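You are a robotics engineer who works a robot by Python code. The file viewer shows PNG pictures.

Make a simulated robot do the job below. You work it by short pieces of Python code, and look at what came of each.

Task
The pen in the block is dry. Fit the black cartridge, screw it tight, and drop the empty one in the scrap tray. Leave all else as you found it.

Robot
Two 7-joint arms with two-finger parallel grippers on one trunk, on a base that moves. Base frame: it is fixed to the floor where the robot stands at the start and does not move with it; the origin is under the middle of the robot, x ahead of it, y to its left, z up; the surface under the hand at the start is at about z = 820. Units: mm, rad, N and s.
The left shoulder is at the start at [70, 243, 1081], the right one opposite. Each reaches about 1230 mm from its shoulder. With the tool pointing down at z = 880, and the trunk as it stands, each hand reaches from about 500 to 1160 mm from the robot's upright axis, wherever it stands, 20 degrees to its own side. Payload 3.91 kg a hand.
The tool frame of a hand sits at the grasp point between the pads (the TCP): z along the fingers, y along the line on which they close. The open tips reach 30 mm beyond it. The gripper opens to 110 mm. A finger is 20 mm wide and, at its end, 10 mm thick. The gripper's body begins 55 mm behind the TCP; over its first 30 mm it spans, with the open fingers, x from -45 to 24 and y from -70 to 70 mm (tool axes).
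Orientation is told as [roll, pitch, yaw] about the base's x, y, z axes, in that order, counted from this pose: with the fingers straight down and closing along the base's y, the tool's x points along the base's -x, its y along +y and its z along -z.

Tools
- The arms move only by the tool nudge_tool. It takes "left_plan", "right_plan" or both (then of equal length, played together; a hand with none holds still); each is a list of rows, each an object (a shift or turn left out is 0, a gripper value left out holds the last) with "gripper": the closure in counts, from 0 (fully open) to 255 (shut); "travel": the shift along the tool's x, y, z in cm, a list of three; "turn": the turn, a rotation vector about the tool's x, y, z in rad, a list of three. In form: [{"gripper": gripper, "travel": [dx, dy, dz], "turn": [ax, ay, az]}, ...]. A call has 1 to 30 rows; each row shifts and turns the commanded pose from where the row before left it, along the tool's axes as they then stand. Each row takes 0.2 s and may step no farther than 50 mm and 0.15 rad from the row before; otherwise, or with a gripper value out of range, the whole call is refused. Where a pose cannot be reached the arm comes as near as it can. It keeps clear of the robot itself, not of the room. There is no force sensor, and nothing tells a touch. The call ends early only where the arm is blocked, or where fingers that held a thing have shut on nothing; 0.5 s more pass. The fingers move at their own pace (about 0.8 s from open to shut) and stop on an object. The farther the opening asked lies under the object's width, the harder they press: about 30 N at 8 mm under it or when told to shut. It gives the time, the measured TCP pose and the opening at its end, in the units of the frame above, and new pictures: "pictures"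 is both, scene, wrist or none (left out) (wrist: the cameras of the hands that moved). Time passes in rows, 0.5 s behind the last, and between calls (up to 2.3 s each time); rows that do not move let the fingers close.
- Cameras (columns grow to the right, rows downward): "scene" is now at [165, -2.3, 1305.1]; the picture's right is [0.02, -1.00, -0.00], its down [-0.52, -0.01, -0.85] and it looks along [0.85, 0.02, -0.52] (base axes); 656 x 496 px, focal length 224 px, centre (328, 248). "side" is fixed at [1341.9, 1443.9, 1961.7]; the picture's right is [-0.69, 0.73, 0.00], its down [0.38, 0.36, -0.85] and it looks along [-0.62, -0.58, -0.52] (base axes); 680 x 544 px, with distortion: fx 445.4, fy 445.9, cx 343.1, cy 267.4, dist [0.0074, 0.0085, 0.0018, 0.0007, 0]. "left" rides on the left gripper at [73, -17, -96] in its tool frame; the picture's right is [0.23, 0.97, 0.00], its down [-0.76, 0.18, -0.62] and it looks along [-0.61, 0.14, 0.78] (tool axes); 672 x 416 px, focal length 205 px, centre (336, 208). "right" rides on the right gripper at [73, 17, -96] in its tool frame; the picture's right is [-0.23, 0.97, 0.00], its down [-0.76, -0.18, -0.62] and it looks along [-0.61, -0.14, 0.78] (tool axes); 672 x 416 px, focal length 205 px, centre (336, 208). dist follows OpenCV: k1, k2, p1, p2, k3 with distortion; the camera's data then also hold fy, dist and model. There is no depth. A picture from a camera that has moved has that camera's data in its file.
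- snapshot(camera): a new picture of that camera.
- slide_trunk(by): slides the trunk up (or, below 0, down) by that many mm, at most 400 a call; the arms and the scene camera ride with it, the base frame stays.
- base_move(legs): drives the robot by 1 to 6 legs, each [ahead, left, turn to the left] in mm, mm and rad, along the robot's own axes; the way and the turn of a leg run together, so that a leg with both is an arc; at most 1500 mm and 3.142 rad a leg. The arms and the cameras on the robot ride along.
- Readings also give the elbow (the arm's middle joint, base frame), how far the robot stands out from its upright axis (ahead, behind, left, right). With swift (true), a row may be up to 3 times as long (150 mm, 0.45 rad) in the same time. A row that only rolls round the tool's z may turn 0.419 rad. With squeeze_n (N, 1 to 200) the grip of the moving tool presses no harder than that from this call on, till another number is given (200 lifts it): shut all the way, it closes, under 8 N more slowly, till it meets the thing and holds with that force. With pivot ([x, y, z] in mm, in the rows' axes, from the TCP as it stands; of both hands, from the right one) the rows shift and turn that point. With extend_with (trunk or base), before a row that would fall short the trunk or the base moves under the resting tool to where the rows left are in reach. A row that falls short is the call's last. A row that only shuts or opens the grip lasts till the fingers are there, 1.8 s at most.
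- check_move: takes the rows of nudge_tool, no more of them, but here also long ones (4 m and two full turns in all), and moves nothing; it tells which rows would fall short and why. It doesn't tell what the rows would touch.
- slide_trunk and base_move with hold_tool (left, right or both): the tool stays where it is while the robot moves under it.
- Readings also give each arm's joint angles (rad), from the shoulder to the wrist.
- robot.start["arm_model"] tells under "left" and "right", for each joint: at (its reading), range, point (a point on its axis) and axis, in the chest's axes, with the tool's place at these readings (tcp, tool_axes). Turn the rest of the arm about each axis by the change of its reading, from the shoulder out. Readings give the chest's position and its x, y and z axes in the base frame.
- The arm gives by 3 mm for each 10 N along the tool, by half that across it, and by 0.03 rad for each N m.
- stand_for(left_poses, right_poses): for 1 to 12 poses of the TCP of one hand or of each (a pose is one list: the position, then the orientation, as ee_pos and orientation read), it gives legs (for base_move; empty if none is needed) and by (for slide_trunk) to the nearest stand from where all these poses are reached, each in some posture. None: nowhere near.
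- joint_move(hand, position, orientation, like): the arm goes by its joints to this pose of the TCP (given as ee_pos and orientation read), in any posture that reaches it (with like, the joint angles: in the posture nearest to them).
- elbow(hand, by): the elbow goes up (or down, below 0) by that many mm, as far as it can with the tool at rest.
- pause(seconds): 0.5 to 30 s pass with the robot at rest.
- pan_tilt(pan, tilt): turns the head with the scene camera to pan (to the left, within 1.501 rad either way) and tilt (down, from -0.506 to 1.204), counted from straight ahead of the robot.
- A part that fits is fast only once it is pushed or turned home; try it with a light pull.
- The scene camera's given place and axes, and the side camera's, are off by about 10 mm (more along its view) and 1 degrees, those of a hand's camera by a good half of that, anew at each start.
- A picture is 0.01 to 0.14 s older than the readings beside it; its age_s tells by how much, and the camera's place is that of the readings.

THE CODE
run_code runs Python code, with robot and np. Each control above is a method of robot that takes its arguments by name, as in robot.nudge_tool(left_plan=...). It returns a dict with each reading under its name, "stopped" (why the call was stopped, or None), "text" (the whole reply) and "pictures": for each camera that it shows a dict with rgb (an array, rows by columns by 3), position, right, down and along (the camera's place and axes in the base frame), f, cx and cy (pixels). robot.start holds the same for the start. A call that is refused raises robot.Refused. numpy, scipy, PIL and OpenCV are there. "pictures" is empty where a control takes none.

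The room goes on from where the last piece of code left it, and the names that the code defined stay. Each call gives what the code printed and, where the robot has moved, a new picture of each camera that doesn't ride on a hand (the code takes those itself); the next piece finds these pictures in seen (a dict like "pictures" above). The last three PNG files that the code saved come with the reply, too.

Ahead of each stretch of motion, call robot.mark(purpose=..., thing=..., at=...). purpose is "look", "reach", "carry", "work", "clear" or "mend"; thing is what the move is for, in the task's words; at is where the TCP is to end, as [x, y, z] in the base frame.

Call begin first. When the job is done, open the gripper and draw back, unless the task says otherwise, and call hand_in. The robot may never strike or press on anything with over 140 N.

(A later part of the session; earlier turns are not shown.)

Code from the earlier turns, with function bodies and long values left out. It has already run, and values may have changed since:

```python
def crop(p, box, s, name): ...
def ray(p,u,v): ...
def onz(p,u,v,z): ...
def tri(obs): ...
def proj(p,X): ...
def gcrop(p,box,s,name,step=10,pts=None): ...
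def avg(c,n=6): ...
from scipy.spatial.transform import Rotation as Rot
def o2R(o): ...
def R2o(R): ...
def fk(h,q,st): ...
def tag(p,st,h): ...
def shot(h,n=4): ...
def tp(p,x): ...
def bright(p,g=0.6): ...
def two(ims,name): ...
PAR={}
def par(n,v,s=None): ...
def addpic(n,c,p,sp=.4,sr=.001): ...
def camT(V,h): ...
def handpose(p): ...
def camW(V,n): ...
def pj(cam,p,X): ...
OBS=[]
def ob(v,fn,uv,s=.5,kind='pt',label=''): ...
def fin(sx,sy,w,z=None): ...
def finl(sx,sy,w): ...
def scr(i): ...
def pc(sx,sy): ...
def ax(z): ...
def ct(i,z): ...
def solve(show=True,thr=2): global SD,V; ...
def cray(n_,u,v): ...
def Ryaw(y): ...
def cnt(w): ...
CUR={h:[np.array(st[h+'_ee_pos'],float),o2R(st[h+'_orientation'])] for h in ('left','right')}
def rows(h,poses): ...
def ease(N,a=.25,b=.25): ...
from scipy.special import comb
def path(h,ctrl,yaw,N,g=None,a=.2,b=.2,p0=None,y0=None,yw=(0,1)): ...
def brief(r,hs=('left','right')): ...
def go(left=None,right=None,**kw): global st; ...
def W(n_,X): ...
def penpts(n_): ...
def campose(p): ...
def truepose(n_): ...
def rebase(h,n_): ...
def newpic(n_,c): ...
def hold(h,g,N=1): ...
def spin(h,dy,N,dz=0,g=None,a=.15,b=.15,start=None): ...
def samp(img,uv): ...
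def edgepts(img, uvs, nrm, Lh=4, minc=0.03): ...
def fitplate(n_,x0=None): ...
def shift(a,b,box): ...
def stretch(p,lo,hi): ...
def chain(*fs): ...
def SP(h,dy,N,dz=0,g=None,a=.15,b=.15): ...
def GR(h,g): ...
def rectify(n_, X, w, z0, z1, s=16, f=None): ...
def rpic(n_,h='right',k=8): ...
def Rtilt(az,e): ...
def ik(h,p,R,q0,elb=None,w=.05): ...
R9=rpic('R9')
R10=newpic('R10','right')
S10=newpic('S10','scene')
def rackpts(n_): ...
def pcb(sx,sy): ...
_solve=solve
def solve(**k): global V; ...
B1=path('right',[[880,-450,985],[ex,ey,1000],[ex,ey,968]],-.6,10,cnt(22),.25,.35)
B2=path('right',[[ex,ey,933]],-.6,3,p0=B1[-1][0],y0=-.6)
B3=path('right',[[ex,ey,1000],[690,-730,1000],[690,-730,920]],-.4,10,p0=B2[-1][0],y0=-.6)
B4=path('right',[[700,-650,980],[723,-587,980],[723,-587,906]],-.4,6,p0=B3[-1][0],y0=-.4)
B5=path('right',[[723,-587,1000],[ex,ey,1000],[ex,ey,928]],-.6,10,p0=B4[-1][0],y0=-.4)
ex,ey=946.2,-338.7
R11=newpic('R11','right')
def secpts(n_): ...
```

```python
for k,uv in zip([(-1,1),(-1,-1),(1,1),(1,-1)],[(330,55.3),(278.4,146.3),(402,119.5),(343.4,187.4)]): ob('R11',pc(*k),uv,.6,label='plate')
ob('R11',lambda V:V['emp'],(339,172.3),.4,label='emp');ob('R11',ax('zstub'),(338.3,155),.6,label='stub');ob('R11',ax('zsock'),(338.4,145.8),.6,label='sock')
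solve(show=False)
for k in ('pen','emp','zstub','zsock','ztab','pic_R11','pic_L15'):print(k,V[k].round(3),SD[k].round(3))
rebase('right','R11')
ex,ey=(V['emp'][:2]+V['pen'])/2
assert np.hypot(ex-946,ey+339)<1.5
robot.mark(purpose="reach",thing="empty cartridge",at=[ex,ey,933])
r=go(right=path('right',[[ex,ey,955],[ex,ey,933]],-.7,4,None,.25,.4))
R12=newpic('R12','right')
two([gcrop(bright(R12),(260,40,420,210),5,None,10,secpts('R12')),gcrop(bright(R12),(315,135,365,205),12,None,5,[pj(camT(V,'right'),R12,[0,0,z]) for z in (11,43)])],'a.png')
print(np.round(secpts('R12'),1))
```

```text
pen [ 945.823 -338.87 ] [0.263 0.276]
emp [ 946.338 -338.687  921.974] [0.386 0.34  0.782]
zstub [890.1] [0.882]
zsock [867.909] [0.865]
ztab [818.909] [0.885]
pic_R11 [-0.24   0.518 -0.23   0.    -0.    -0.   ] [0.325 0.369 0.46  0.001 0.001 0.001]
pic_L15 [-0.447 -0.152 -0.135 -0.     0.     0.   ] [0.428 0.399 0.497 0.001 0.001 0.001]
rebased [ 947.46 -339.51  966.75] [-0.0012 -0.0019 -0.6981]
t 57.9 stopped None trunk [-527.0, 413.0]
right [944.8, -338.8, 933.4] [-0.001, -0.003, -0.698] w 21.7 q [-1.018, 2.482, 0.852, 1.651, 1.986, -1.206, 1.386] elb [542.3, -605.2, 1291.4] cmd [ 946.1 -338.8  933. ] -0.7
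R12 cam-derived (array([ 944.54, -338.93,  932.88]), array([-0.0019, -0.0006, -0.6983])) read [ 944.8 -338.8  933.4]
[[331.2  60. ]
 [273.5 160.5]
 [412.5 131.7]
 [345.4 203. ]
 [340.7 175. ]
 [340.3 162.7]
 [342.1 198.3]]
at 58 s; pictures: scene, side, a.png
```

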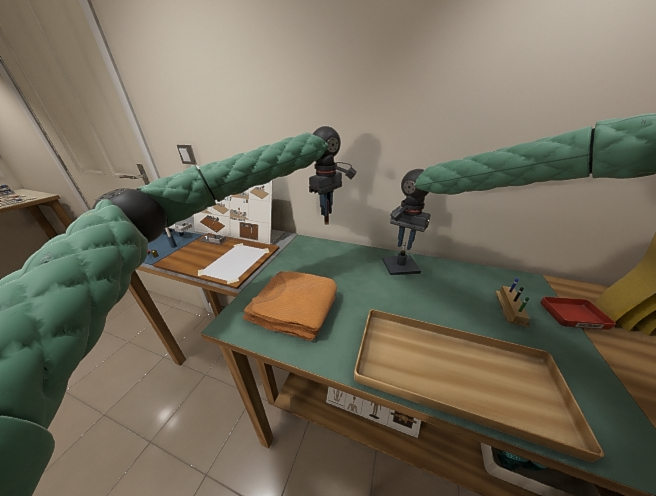

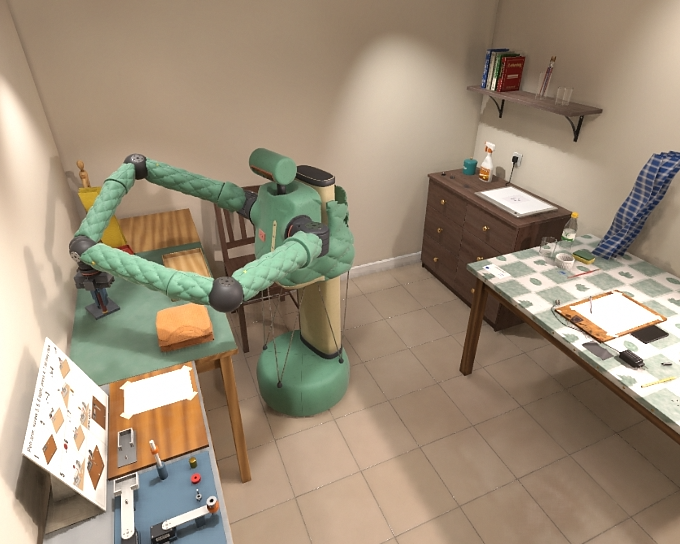

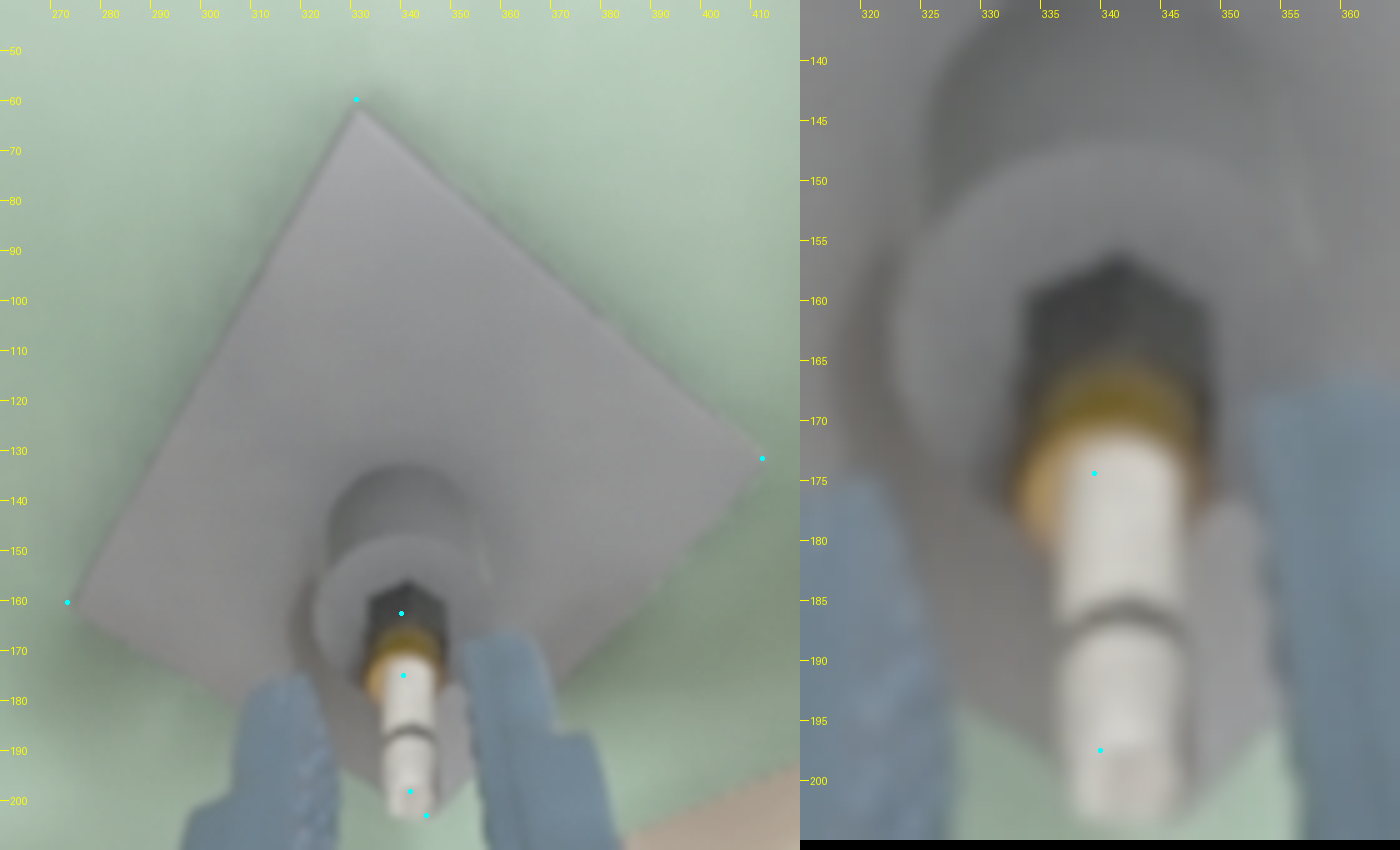

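```python
for k,uv in zip([(-1,1),(-1,-1),(1,1)],[(331.4,60.8),(274,161.3),(412.8,132.2)]): ob('R12',pc(*k),uv,.6,label='plate')
ob('R12',lambda V:V['emp'],(342.2,200),.4,label='emp');ob('R12',ax('zstub'),(341,175.8),.6,label='stub');ob('R12',ax('zsock'),(341.3,163.3),.6,label='sock')
solve(show=False)
t,R=truepose('R12');print(t,V['emp'],V['pen'],V['zstub'])
d=(V['emp'][:2]+V['pen'])/2-t[:2];print(d)
def MV(h,d,N,g=None,a=0,b=0):
    def f(s):
        p,R=(CUR[h] if s is None else s)[:2]
        return [(p+np.array(d,float)*u,R.copy(),g) for u in ease(N,a,b)]
    return f
robot.mark(purpose="work",thing="empty cartridge",at=[946,-339,939])
r=go(right=chain(MV('right',[*d*.9,0],1,cnt(15)),GR('right',255)))
R13=newpic('R13','right')
r=go(right=chain(MV('right',[0,0,6],3)))
R14=newpic('R14','right');S14=newpic('S14','scene')
two([gcrop(bright(p),(315,135,365,215),9,None,5) for p in (R13,R14)]+[rectify(k,V['pen'],25,850,950,6) for k in ('S10','S14')],'a.png')
```

```text
[ 944.28183377 -338.68794314  932.84489681] [ 946.31645874 -338.90688769  922.43502092] [ 945.89809865 -338.85051299] [890.2887544]
[ 1.82544492 -0.19075721]
t 59.3 stopped None trunk [-527.0, 413.0]
right [945.8, -339.2, 933.8] [-0.001, 0.001, -0.7] w 6.5 q [-1.021, 2.485, 0.853, 1.642, 1.991, -1.208, 1.381] elb [546.6, -606.4, 1296.0] cmd [ 947.7 -339.   933. ] -0.7
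R13 cam-derived (array([ 948.84, -340.06,  932.47]), array([-0.0004,  0.0019, -0.6983])) read [ 945.8 -339.2  933.8]
t 60.4 stopped None trunk [-527.0, 413.0]
right [946.2, -339.3, 938.7] [-0.001, 0.0, -0.7] w 6.5 q [-1.014, 2.487, 0.853, 1.642, 1.995, -1.215, 1.381] elb [545.7, -609.9, 1297.4] cmd [ 947.7 -339.   939. ] -0.7
R14 cam-derived (array([ 947.68, -338.65,  937.9 ]), array([-0.0038,  0.0022, -0.6972])) read [ 946.2 -339.3  938.7]
S10 elev 29.5 right is [-0.41 -0.91  0.  ]
S14 elev 29.6 right is [-0.41 -0.91  0.  ]
at 60 s; pictures: scene, side, a.png
```

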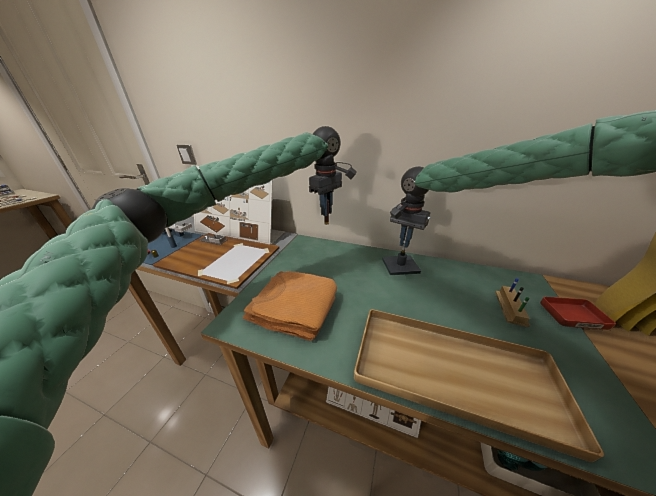

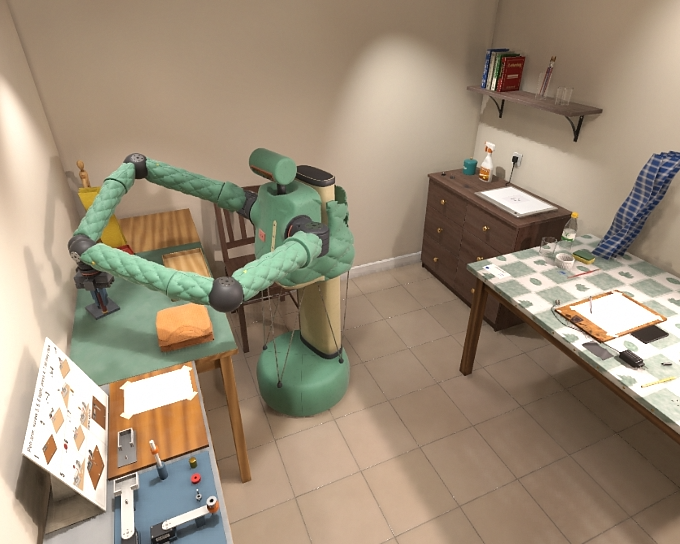

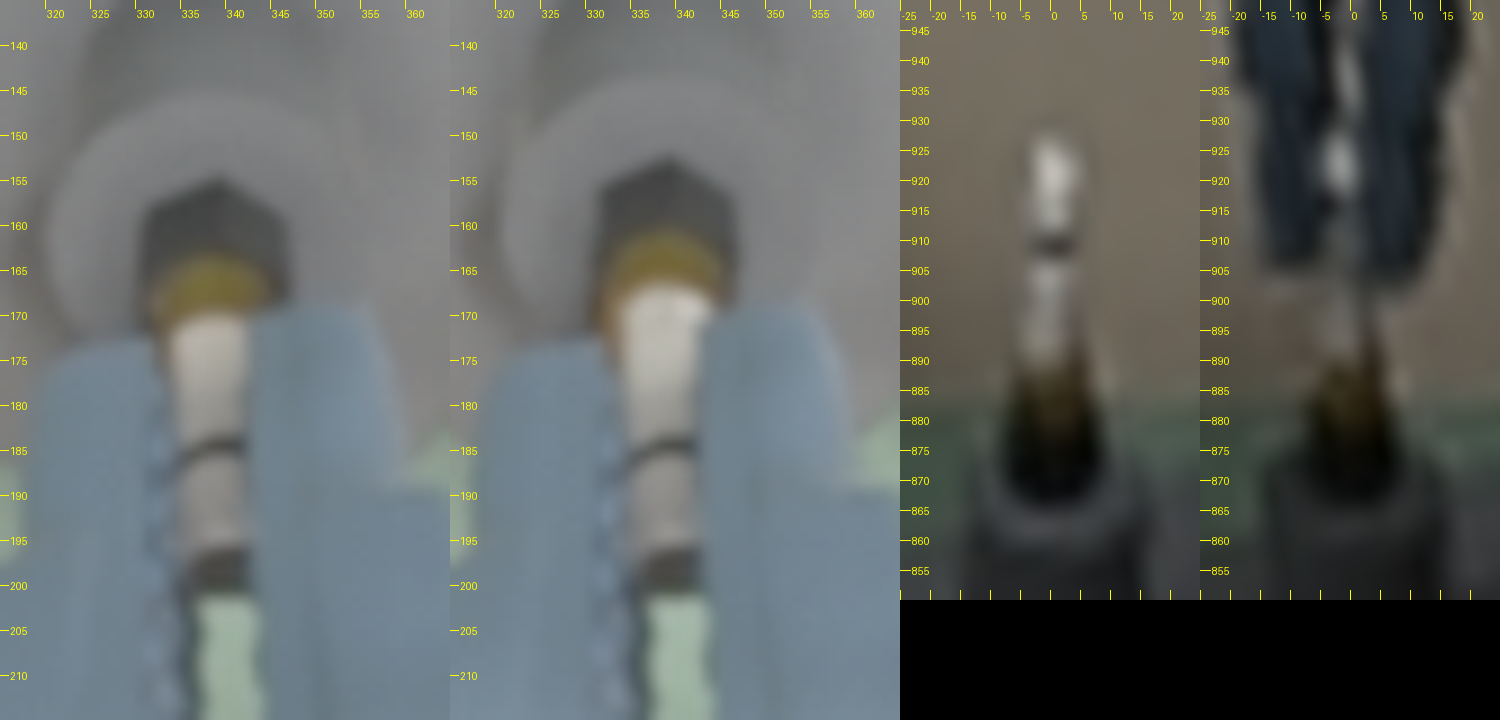

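```python
robot.mark(purpose="work",thing="empty cartridge",at=[946,-339,972])
r=go(right=chain(MV('right',[0,0,33],5,None,.3,.2)))
R15=newpic('R15','right');S15=newpic('S15','scene');D15=newpic('D15','side')
two([gcrop(bright(p),(315,125,365,215),9,None,5) for p in (R14,R15)]+[rectify(k,V['pen'],25,850,970,6) for k in ('S15','D15')],'a.png')
tr=[tri([cray('S10',*a),cray('R1',*b)]) for a,b in [((543,297),(273,181)),((563.5,320),(260,129)),((615,323),(182,136)),((586,299.5),(208,185))]]
print(tr,np.mean([t[0] for t in tr],0))
```

```text
t 61.6 stopped None trunk [-527.0, 413.0]
right [946.6, -338.4, 972.4] [0.001, 0.001, -0.7] w 6.5 q [-0.977, 2.485, 0.864, 1.637, 2.023, -1.251, 1.368] elb [534.4, -605.9, 1312.3] cmd [ 947.7 -339.   972. ] -0.7
R15 cam-derived (array([ 947.53, -337.81,  971.24]), array([-0.0018,  0.0026, -0.698 ])) read [ 946.6 -338.4  972.4]
S15 elev 28.9 right is [-0.42 -0.91  0.  ]
D15 elev 30.0 right is [-0.98  0.22  0.  ]
[(array([ 733.53956377, -682.06502146,  845.81991924]), [0.8, 0.8]), (array([ 651.28810059, -664.20003737,  843.99499048]), [0.3, 0.3]), (array([ 632.51428002, -779.30383812,  846.16028274]), [0.3, 0.3]), (array([ 715.69071318, -794.53469489,  845.03140212]), [0.1, 0.1])] [ 683.25816439 -730.02589796  845.25164864]
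at 62 s; pictures: scene, side, a.png
```

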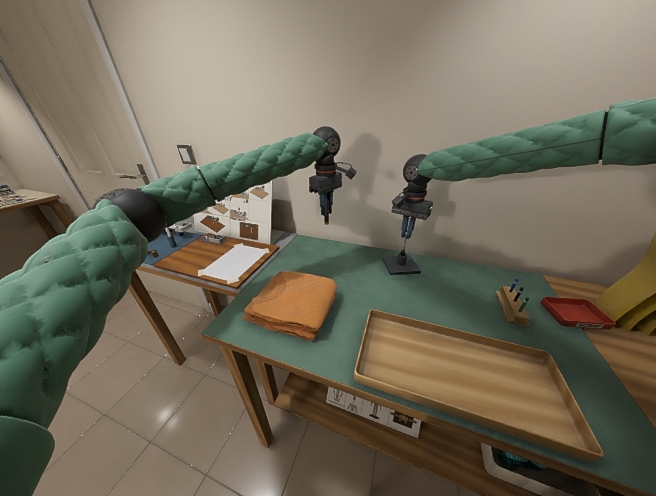

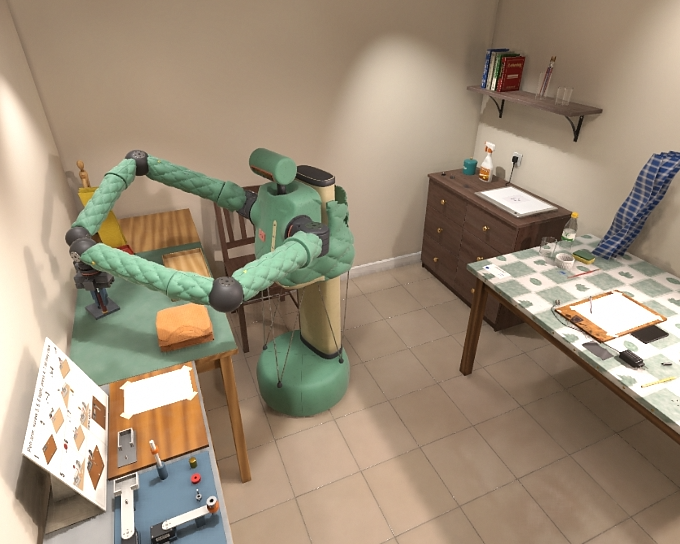

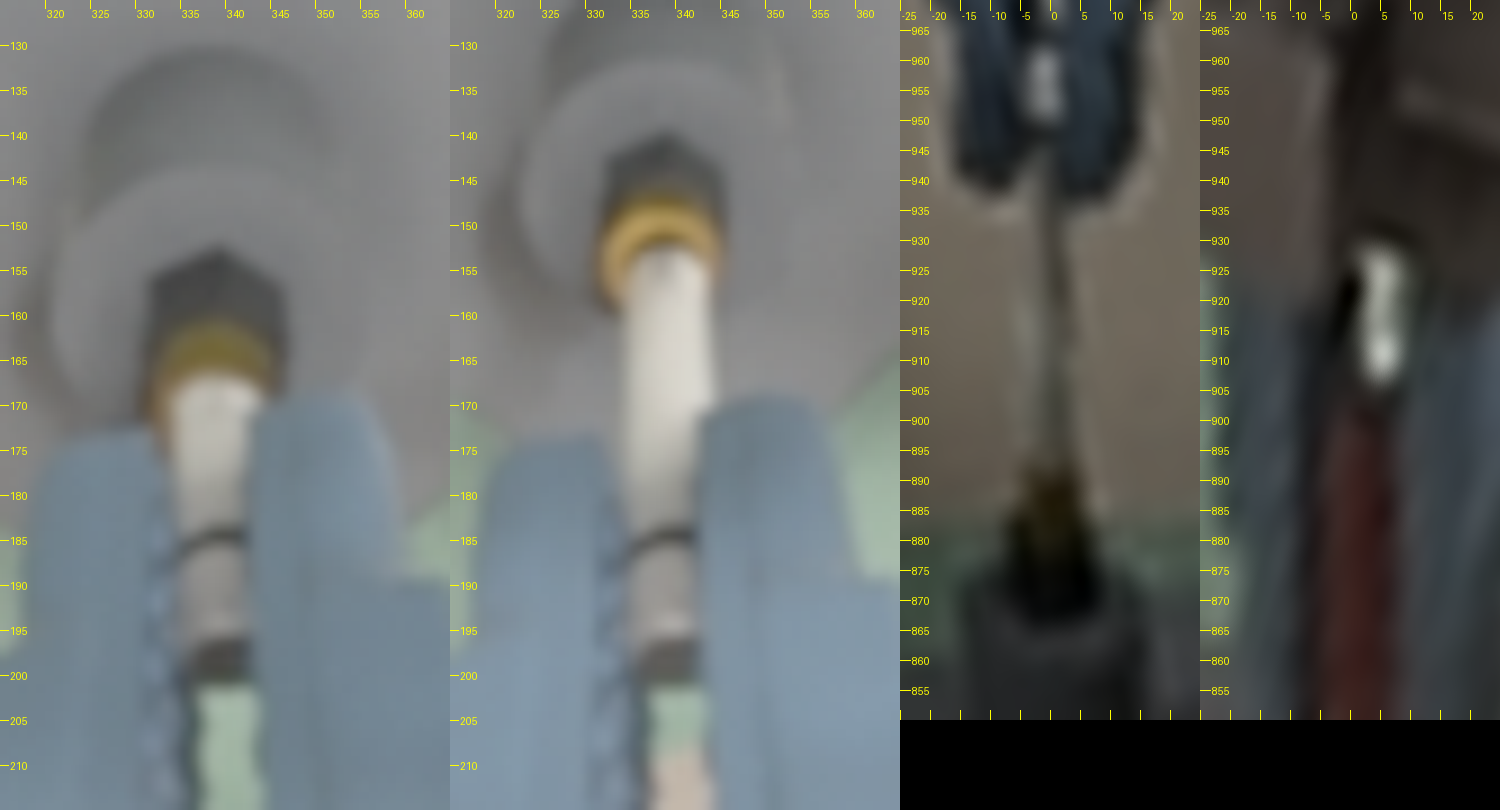

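```python
from scipy.spatial.transform import Slerp
def path2(h,ctrl,R1,N,g=None,a=.25,b=.25,start=None,rw=(0,1)):
    p0,Ra=(CUR[h] if start is None else start)[:2]
    P_=np.array([p0]+list(ctrl),float);m=len(P_)-1;u=np.linspace(0,1,800)[:,None]
    C=sum(comb(m,i)*u**i*(1-u)**(m-i)*P_[i] for i in range(m+1));sl=np.r_[0,np.cumsum(np.linalg.norm(np.diff(C,axis=0),axis=1))];sl/=sl[-1]
    I=Slerp([0,1],Rot.from_matrix([Ra,R1]));out=[]
    for s in ease(N,a,b):
        s=min(s,1);w=np.clip((s-rw[0])/(rw[1]-rw[0]),0,1)
        out.append((np.array([np.interp(s,sl,C[:,k]) for k in range(3)]),I(w).as_matrix(),g))
    return out
CMD_R_PEN=[CUR['right'][0].copy(),CUR['right'][1].copy()]
lean=np.array([-.155,-.988,0])
Rd=Rot.from_rotvec(np.cross([0,0,-1],lean)*.55).as_matrix()@Ryaw(-.35)
tcp=np.array([679,-758,829])-Rd[:,2]*83;print(tcp,Rd[:,2])
C1=path2('right',[[947.7,-339,1030],[940,-350,1030],[740,-620,1030],[695,-690,1030],tcp],Rd,18,None,.3,.3,rw=(.08,.95))
dense=path2('right',[[947.7,-339,1030],[940,-350,1030],[740,-620,1030],[695,-690,1030],tcp],Rd,200,None,0,0,rw=(.08,.95))
tips=np.array([p+R[:,2]*83 for p,R,g in dense])
print([np.linalg.norm(tips-ct(i,'zct')(V),axis=1).min().round() for i in (-1,0,1)])
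print(np.array([p+R[:,2]*83 for p,R,g in C1]).round())
print(max(np.linalg.norm(x['travel']) for x in rows('right',C1)))
chk=robot.check_move(right_plan=rows('right',C1))['text'];print(chk)
if chk.startswith('every') and min(np.linalg.norm(tips-ct(i,'zct')(V),axis=1).min() for i in (-1,0,1))>22:
    robot.mark(purpose="carry",thing="empty cartridge",at=[float(x) for x in tcp])
    r=go(right=C1)
    R16=newpic('R16','right');S16=newpic('S16','scene')
    gcrop(R16,(0,0,672,416),2,'a.png',50,rackpts('R16'))
    gcrop(S16,(470,200,656,350),6,'b.png',20)
```

```text
[ 685.72431272 -715.13792927  899.75751911] [-0.08101582 -0.51641049 -0.85250023]
[np.float64(97.0), np.float64(64.0), np.float64(44.0)]
[[ 948. -339.  893.]
 [ 947. -340.  905.]
 [ 941. -348.  921.]
 [ 925. -371.  932.]
 [ 904. -402.  938.]
 [ 877. -441.  941.]
 [ 851. -480.  943.]
 [ 825. -518.  943.]
 [ 799. -557.  942.]
 [ 774. -596.  939.]
 [ 749. -634.  934.]
 [ 725. -672.  924.]
 [ 704. -708.  908.]
 [ 690. -734.  885.]
 [ 683. -748.  863.]
 [ 680. -755.  844.]
 [ 679. -757.  833.]
 [ 679. -758.  829.]]
4.287430174358528
every row is in reach
t 65.7 stopped None trunk [-527.0, 413.0]
right [684.6, -712.8, 898.8] [-0.539, -0.103, -0.326] w 6.5 q [-0.541, 1.813, 0.382, 2.019, 1.243, -1.656, 0.862] elb [241.0, -799.0, 1188.0] cmd [ 685.7 -715.1  899.8] -0.322
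R16 cam-derived (array([ 684.77, -713.79,  898.97]), array([-0.5378, -0.1005, -0.3241])) read [ 684.6 -712.8  898.8]
at 66 s; pictures: scene, side, a.png, b.png
```

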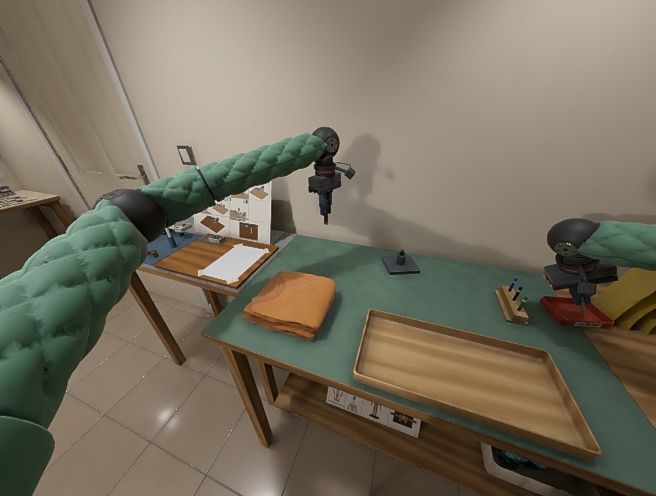

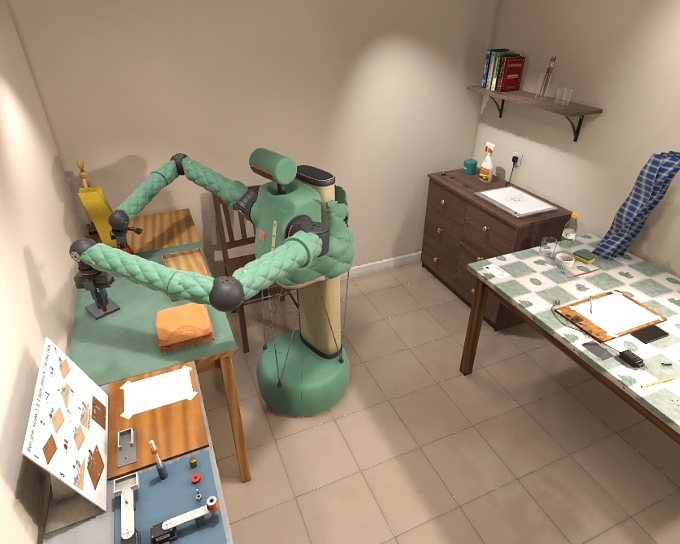

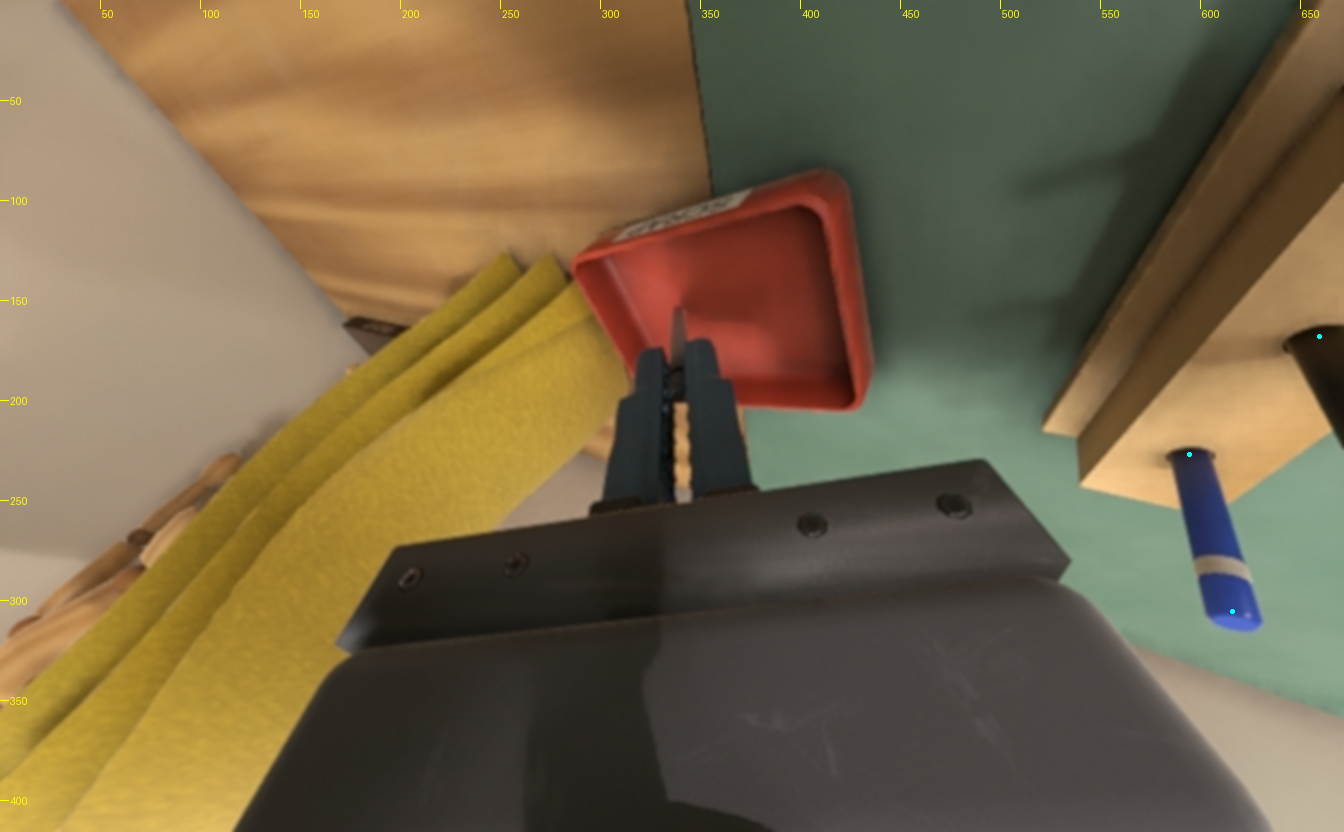

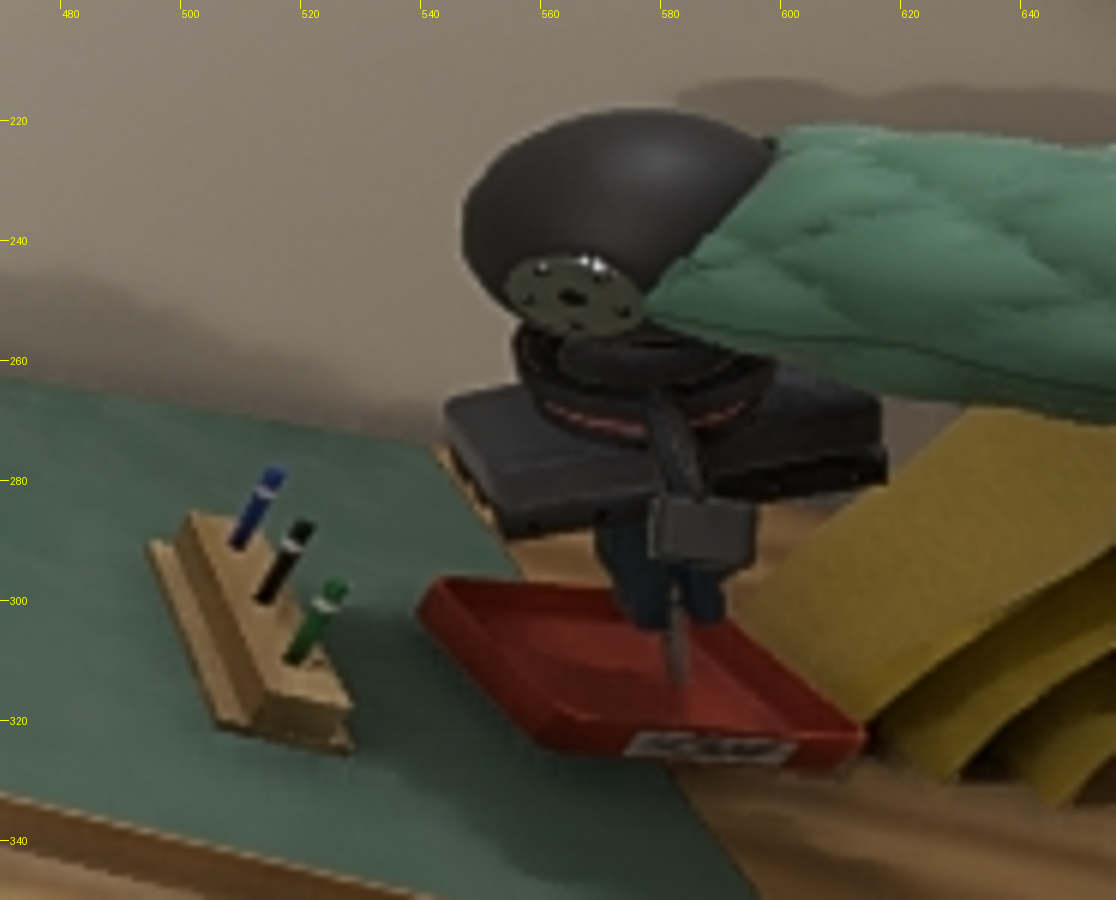

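```python
ob('R16',ct(1,'zct'),(616.8,310.5),1.5,label='cart');ob('R16',ct(1,'zcb'),(595,227.5),1.2,label='cart');ob('R16',ct(0,'zcb'),(659,170.5),2,label='cart')
solve(show=False);print(V['rack'],V['zct'],V['zcb'])
bx,by=V['rack'][:2]
robot.mark(purpose="clear",thing="empty cartridge",at=[float(x) for x in CUR['right'][0]])
r=go(right=hold('right',cnt(24)))
robot.mark(purpose="reach",thing="black cartridge",at=[bx,by,906])
p0=CUR['right'][0]
C2=path2('right',[p0-Rd[:,2]*60,[bx-5,by-20,1000],[bx,by,985],[bx,by,940]],Ryaw(-.4),10,None,.3,.35,rw=(.1,.85))
print(np.array([p+R[:,2]*30 for p,R,g in C2]).round())
r=go(right=C2)
R17=newpic('R17','right');S17=newpic('S17','scene')
gcrop(R17,(0,0,672,416),2,'a.png',50,rackpts('R17'))
two([gcrop(bright(R17),(310,90,370,220),7,None,10,rackpts('R17')),gcrop(bright(R17),(320,135,360,190),16,None,5)],'b.png')
print(np.round(rackpts('R17'),1))
```

```text
[ 722.75105898 -586.71921082   -0.40035564   40.20018737] [895.24051563] [849.29260398]
t 66.2 stopped None trunk [-527.0, 413.0]
right [683.8, -712.8, 899.2] [-0.539, -0.103, -0.326] w 24.1 q [-0.541, 1.812, 0.382, 2.021, 1.244, -1.658, 0.862] elb [236.5, -799.6, 1186.5] cmd [ 685.7 -715.1  899.8] -0.322
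[[ 684. -728.  878.]
 [ 685. -720.  889.]
 [ 690. -703.  905.]
 [ 696. -679.  921.]
 [ 703. -654.  936.]
 [ 711. -626.  946.]
 [ 720. -598.  943.]
 [ 722. -588.  926.]
 [ 723. -587.  914.]
 [ 723. -587.  910.]]
t 68.6 stopped None trunk [-527.0, 413.0]
right [719.6, -585.3, 938.8] [0.002, -0.002, -0.406] w 24.1 q [-0.607, 1.855, 0.569, 2.014, 1.751, -1.414, 0.922] elb [262.0, -791.0, 1203.0] cmd [ 722.8 -586.7  940. ] -0.4
R17 cam-derived (array([ 720.33, -585.04,  939.17]), array([ 0.0008, -0.0011, -0.4044])) read [ 719.6 -585.3  938.8]
[[339.9 177.3]
 [339.2 154.1]
 [349.3 214. ]
 [347.2 187.4]]
at 69 s; pictures: scene, side, a.png, b.png
```

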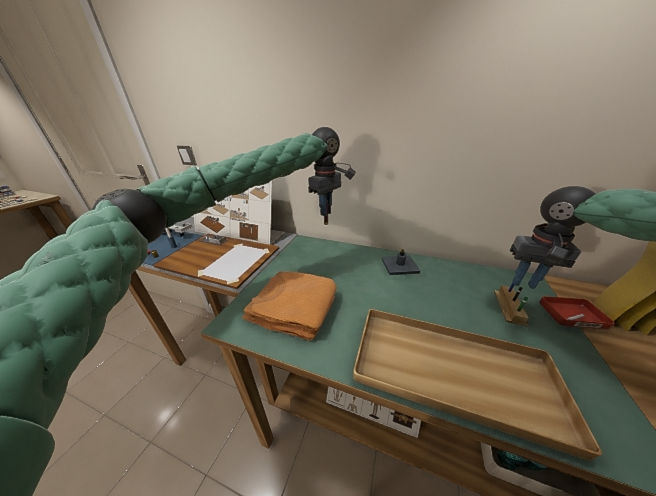

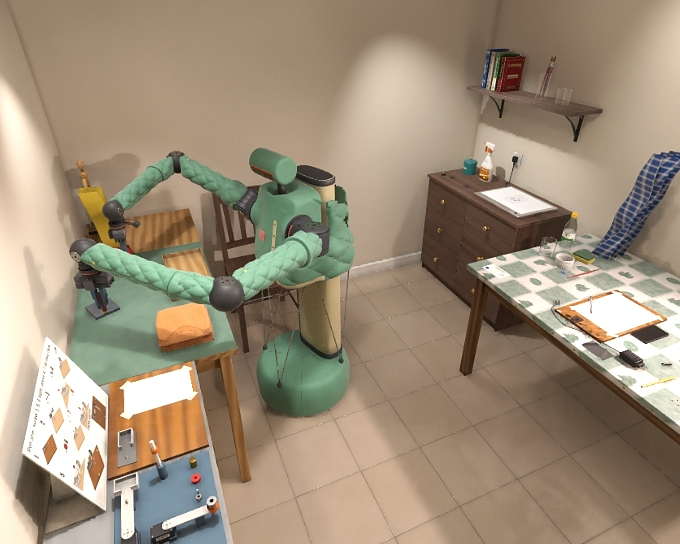

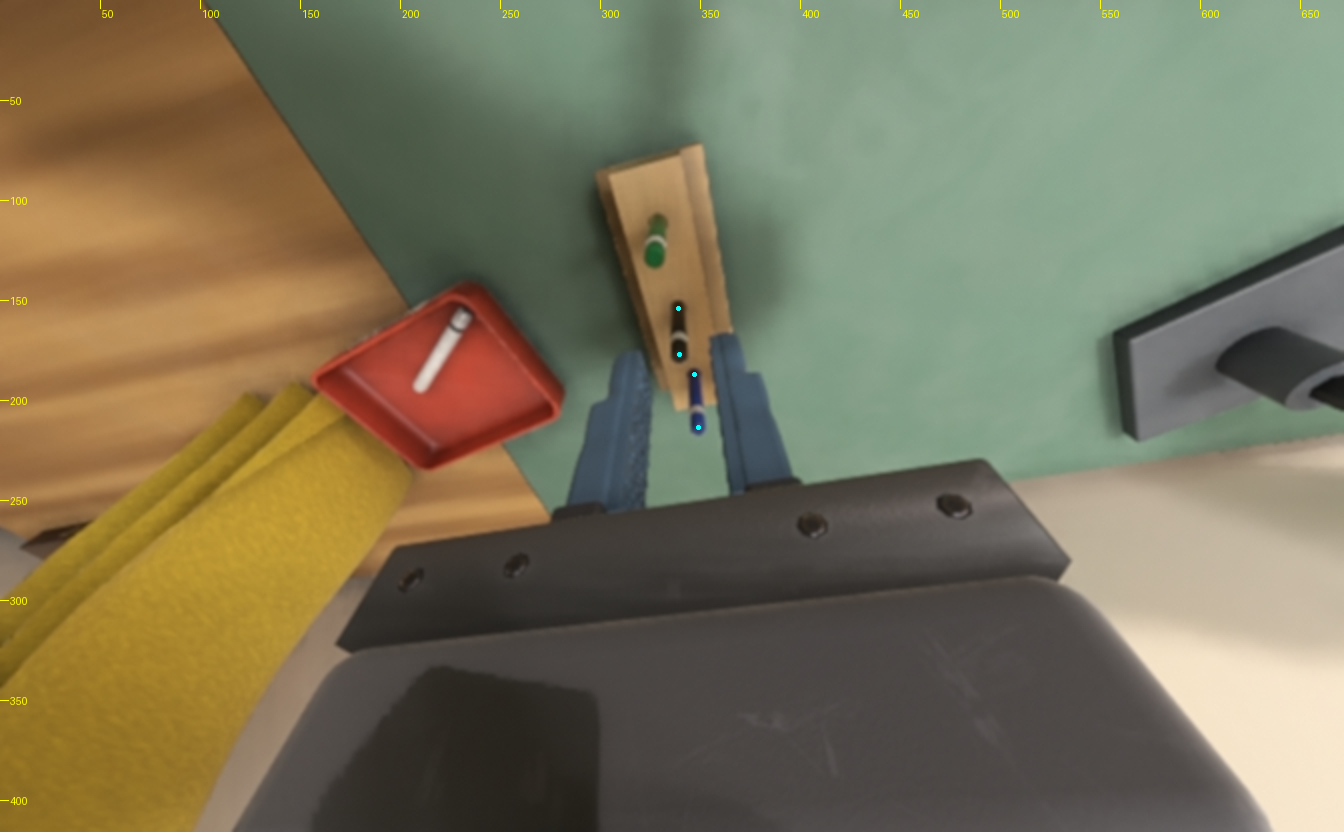

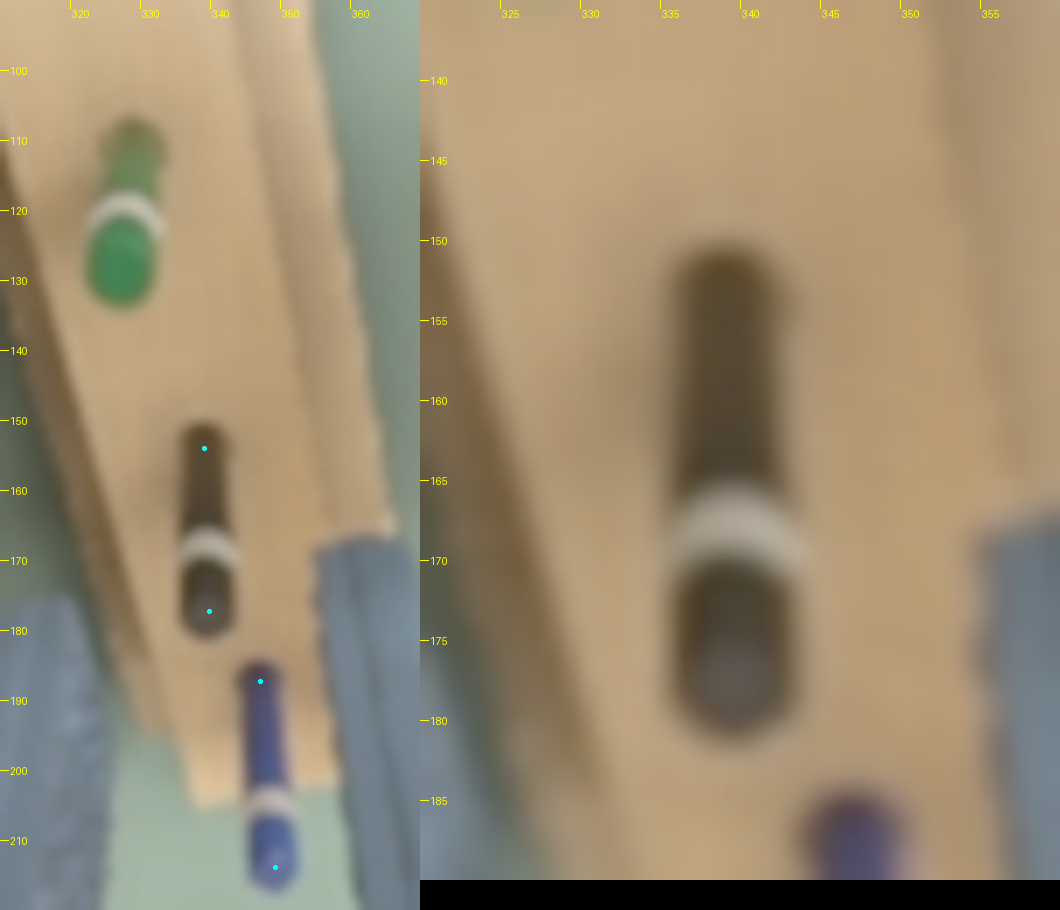

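```python
for (i,z),uv in {(0,'zct'):(339.6,177.8),(0,'zcb'):(339.1,153.8),(1,'zct'):(349,214.2),(1,'zcb'):(347,187.3),(-1,'zct'):(327.3,129),(-1,'zcb'):(329,111.3)}.items(): ob('R17',ct(i,z),uv,.4,label='cart')
ob('R17',pc(-1,-1),(563.5,168),1.5);ob('R17',pc(1,-1),(569,220.5),1.5)
solve(show=False);print(V['rack'],SD['rack'],V['zct'],V['zcb'])
t,R=truepose('R17');print(t,R2o(R))
d=np.array([*V['rack'][:2],V['zct'][0]+10.5])-t;print(d)
p0,Rc=CUR['right']
robot.mark(purpose="reach",thing="black cartridge",at=[float(x) for x in t+d])
r=go(right=path2('right',[p0+d*[1,1,.4],p0+d],Rc,5,None,.25,.5))
R18=newpic('R18','right')
print(np.round(rackpts('R18'),1),[pj(camT(V,'right'),R12,[0,0,z]).round(1) for z in (10.5,56.5)])
two([gcrop(bright(R18),(310,100,370,250),6,None,10,rackpts('R18')),gcrop(bright(R18),(320,150,360,205),16,None,5,[pj(camT(V,'right'),R12,[0,0,z]) for z in (10.5,56.5)]),gcrop(R18,(175,155,245,225),8,None,10)],'b.png')
```

```text
[ 722.84071845 -586.67721671   -0.40316543   40.15196642] [0.38453152 0.40668904 0.00392358 0.19368504] [895.47635558] [849.14465202]
[ 720.03628768 -584.99094346  938.98863838] [ 0.0015678  -0.00195646 -0.40517543]
[  2.80443076  -1.68627325 -33.0122828 ]
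t 69.9 stopped None trunk [-527.0, 413.0]
right [723.0, -586.8, 906.0] [0.002, -0.002, -0.406] w 24.1 q [-0.668, 1.854, 0.572, 2.012, 1.716, -1.365, 0.925] elb [267.8, -792.2, 1197.7] cmd [ 725.6 -588.4  907. ] -0.4
R18 cam-derived (array([ 723.41, -586.69,  905.18]), array([-0.0007, -0.0009, -0.4033])) read [ 723.  -586.8  906. ]
[[339.8 197.8]
 [339.1 166.3]
 [350.8 237.7]
 [348.1 202.8]] [array([340.1, 197.9]), array([339.3, 166.7])]
at 70 s; pictures: scene, side, b.png
```

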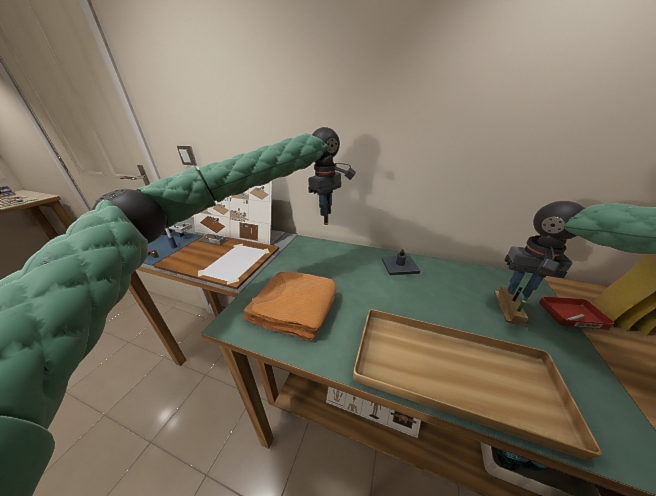

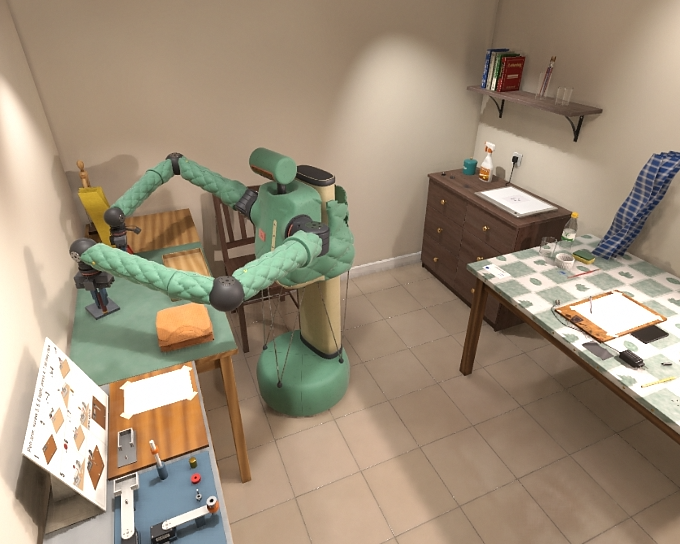

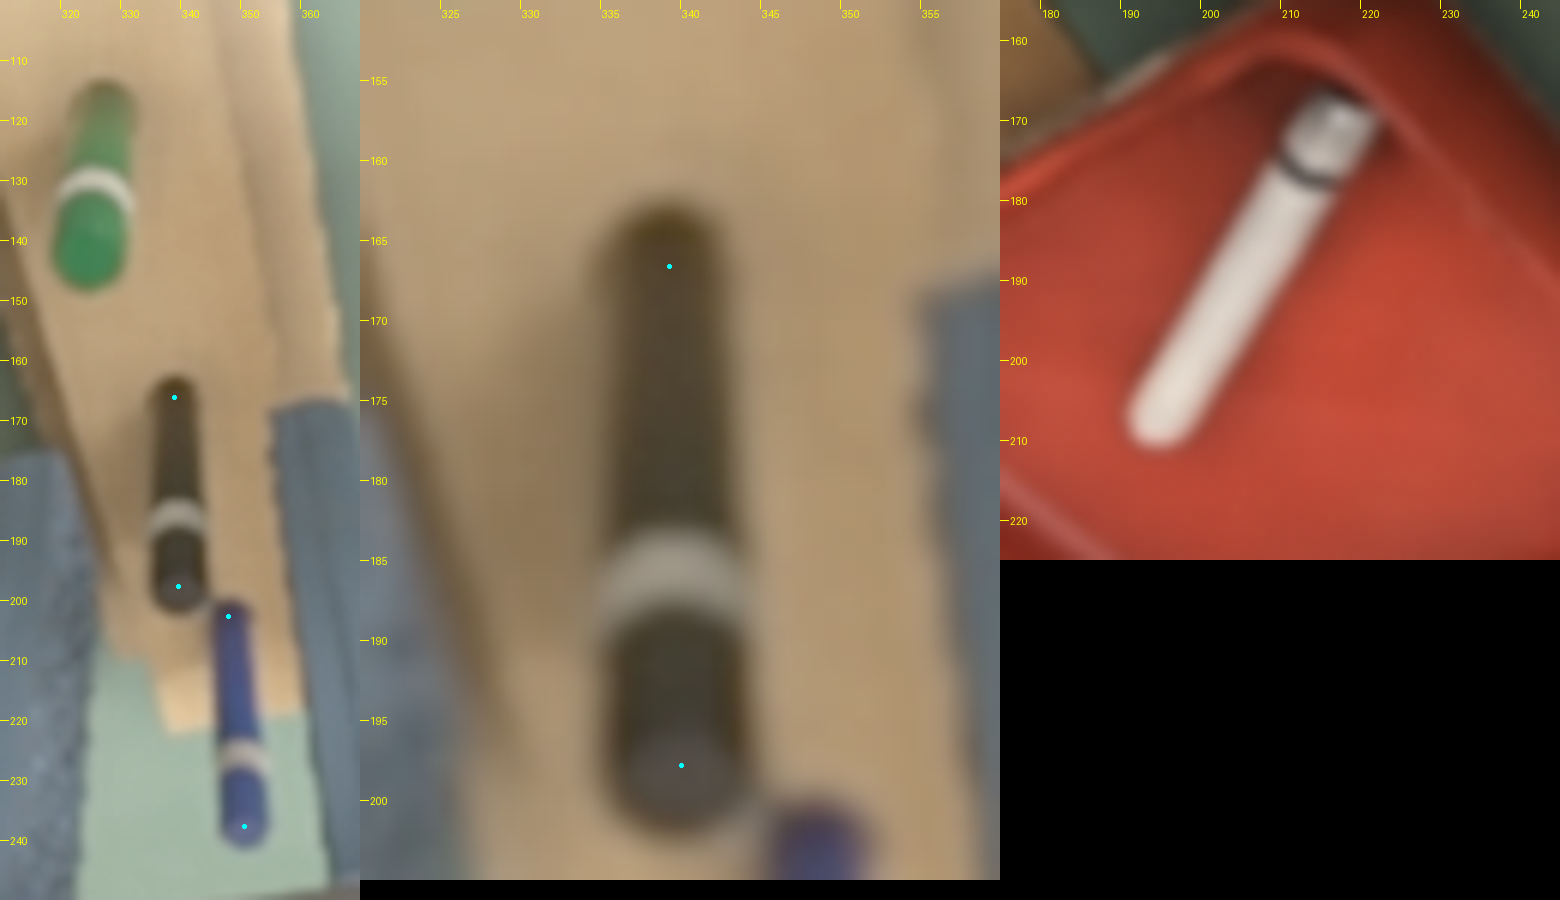

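```python
a=onz(*cray('R18',193.8,209),825.5);b=onz(*cray('R18',218.8,168),825.5);print('length',np.linalg.norm(a-b),a,b)
robot.mark(purpose="carry",thing="black cartridge",at=[946,-339,974])
r=go(right=hold('right',255))
R19=newpic('R19','right')
assert 5<r['right_grip_width']<8.5
p0=CUR['right'][0];pt=CMD_R_PEN[0]*[1,1,0]
up=MV('right',[0,0,30],3,None,.6,0)(None)
C3=up+path2('right',[p0+[0,0,95],p0+[10,10,115],pt+[-10,-10,1025],pt+[0,0,1020],pt+[0,0,974]],CMD_R_PEN[1],15,None,.15,.45,start=up[-1],rw=(.1,.85))
print(np.array([p+R[:,2]*78 for p,R,g in C3]).round())
r=go(right=C3)
R20=newpic('R20','right');S20=newpic('S20','scene')
two([gcrop(bright(p),(318,130,360,210),11,None,5) for p in (R15,R19,R20)],'a.png')
two([gcrop(bright(p),(322,135,356,170),18,None,5) for p in (R15,R20)]+[rectify(k,V['pen'],25,850,970,6) for k in ('S20',)],'b.png')
```

```text
length 70.17278938585797 [ 677.75312494 -759.2102866   825.5       ] [ 663.82001992 -690.43464444  825.5       ]
t 70.7 stopped None trunk [-527.0, 413.0]
right [723.2, -586.6, 906.0] [0.002, 0.0, -0.406] w 6.1 q [-0.668, 1.855, 0.572, 2.011, 1.717, -1.365, 0.925] elb [269.3, -790.6, 1195.8] cmd [ 725.6 -588.4  907. ] -0.4
R19 cam-derived (array([ 723.51, -586.41,  905.08]), array([-0.0003,  0.0004, -0.4033])) read [ 723.2 -586.6  906. ]
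[[ 726. -588.  833.]
 [ 726. -588.  845.]
 [ 726. -588.  859.]
 [ 726. -588.  867.]
 [ 729. -584.  891.]
 [ 748. -563.  915.]
 [ 772. -536.  926.]
 [ 797. -509.  932.]
 [ 822. -481.  936.]
 [ 846. -453.  938.]
 [ 871. -425.  938.]
 [ 895. -398.  937.]
 [ 916. -375.  934.]
 [ 932. -357.  929.]
 [ 943. -344.  919.]
 [ 947. -340.  907.]
 [ 948. -339.  899.]
 [ 948. -339.  896.]]
t 74.6 stopped None trunk [-527.0, 413.0]
right [946.1, -337.8, 971.8] [0.003, 0.0, -0.7] w 6.1 q [-0.934, 2.517, 0.792, 1.635, 2.075, -1.206, 1.346] elb [533.9, -591.2, 1332.0] cmd [ 947.7 -339.   974. ] -0.7
R20 cam-derived (array([ 946.6 , -337.38,  972.14]), array([ 0.002 ,  0.0017, -0.7001])) read [ 946.1 -337.8  971.8]
S20 elev 29.0 right is [-0.42 -0.91  0.  ]
at 75 s; pictures: scene, side, a.png, b.png
```

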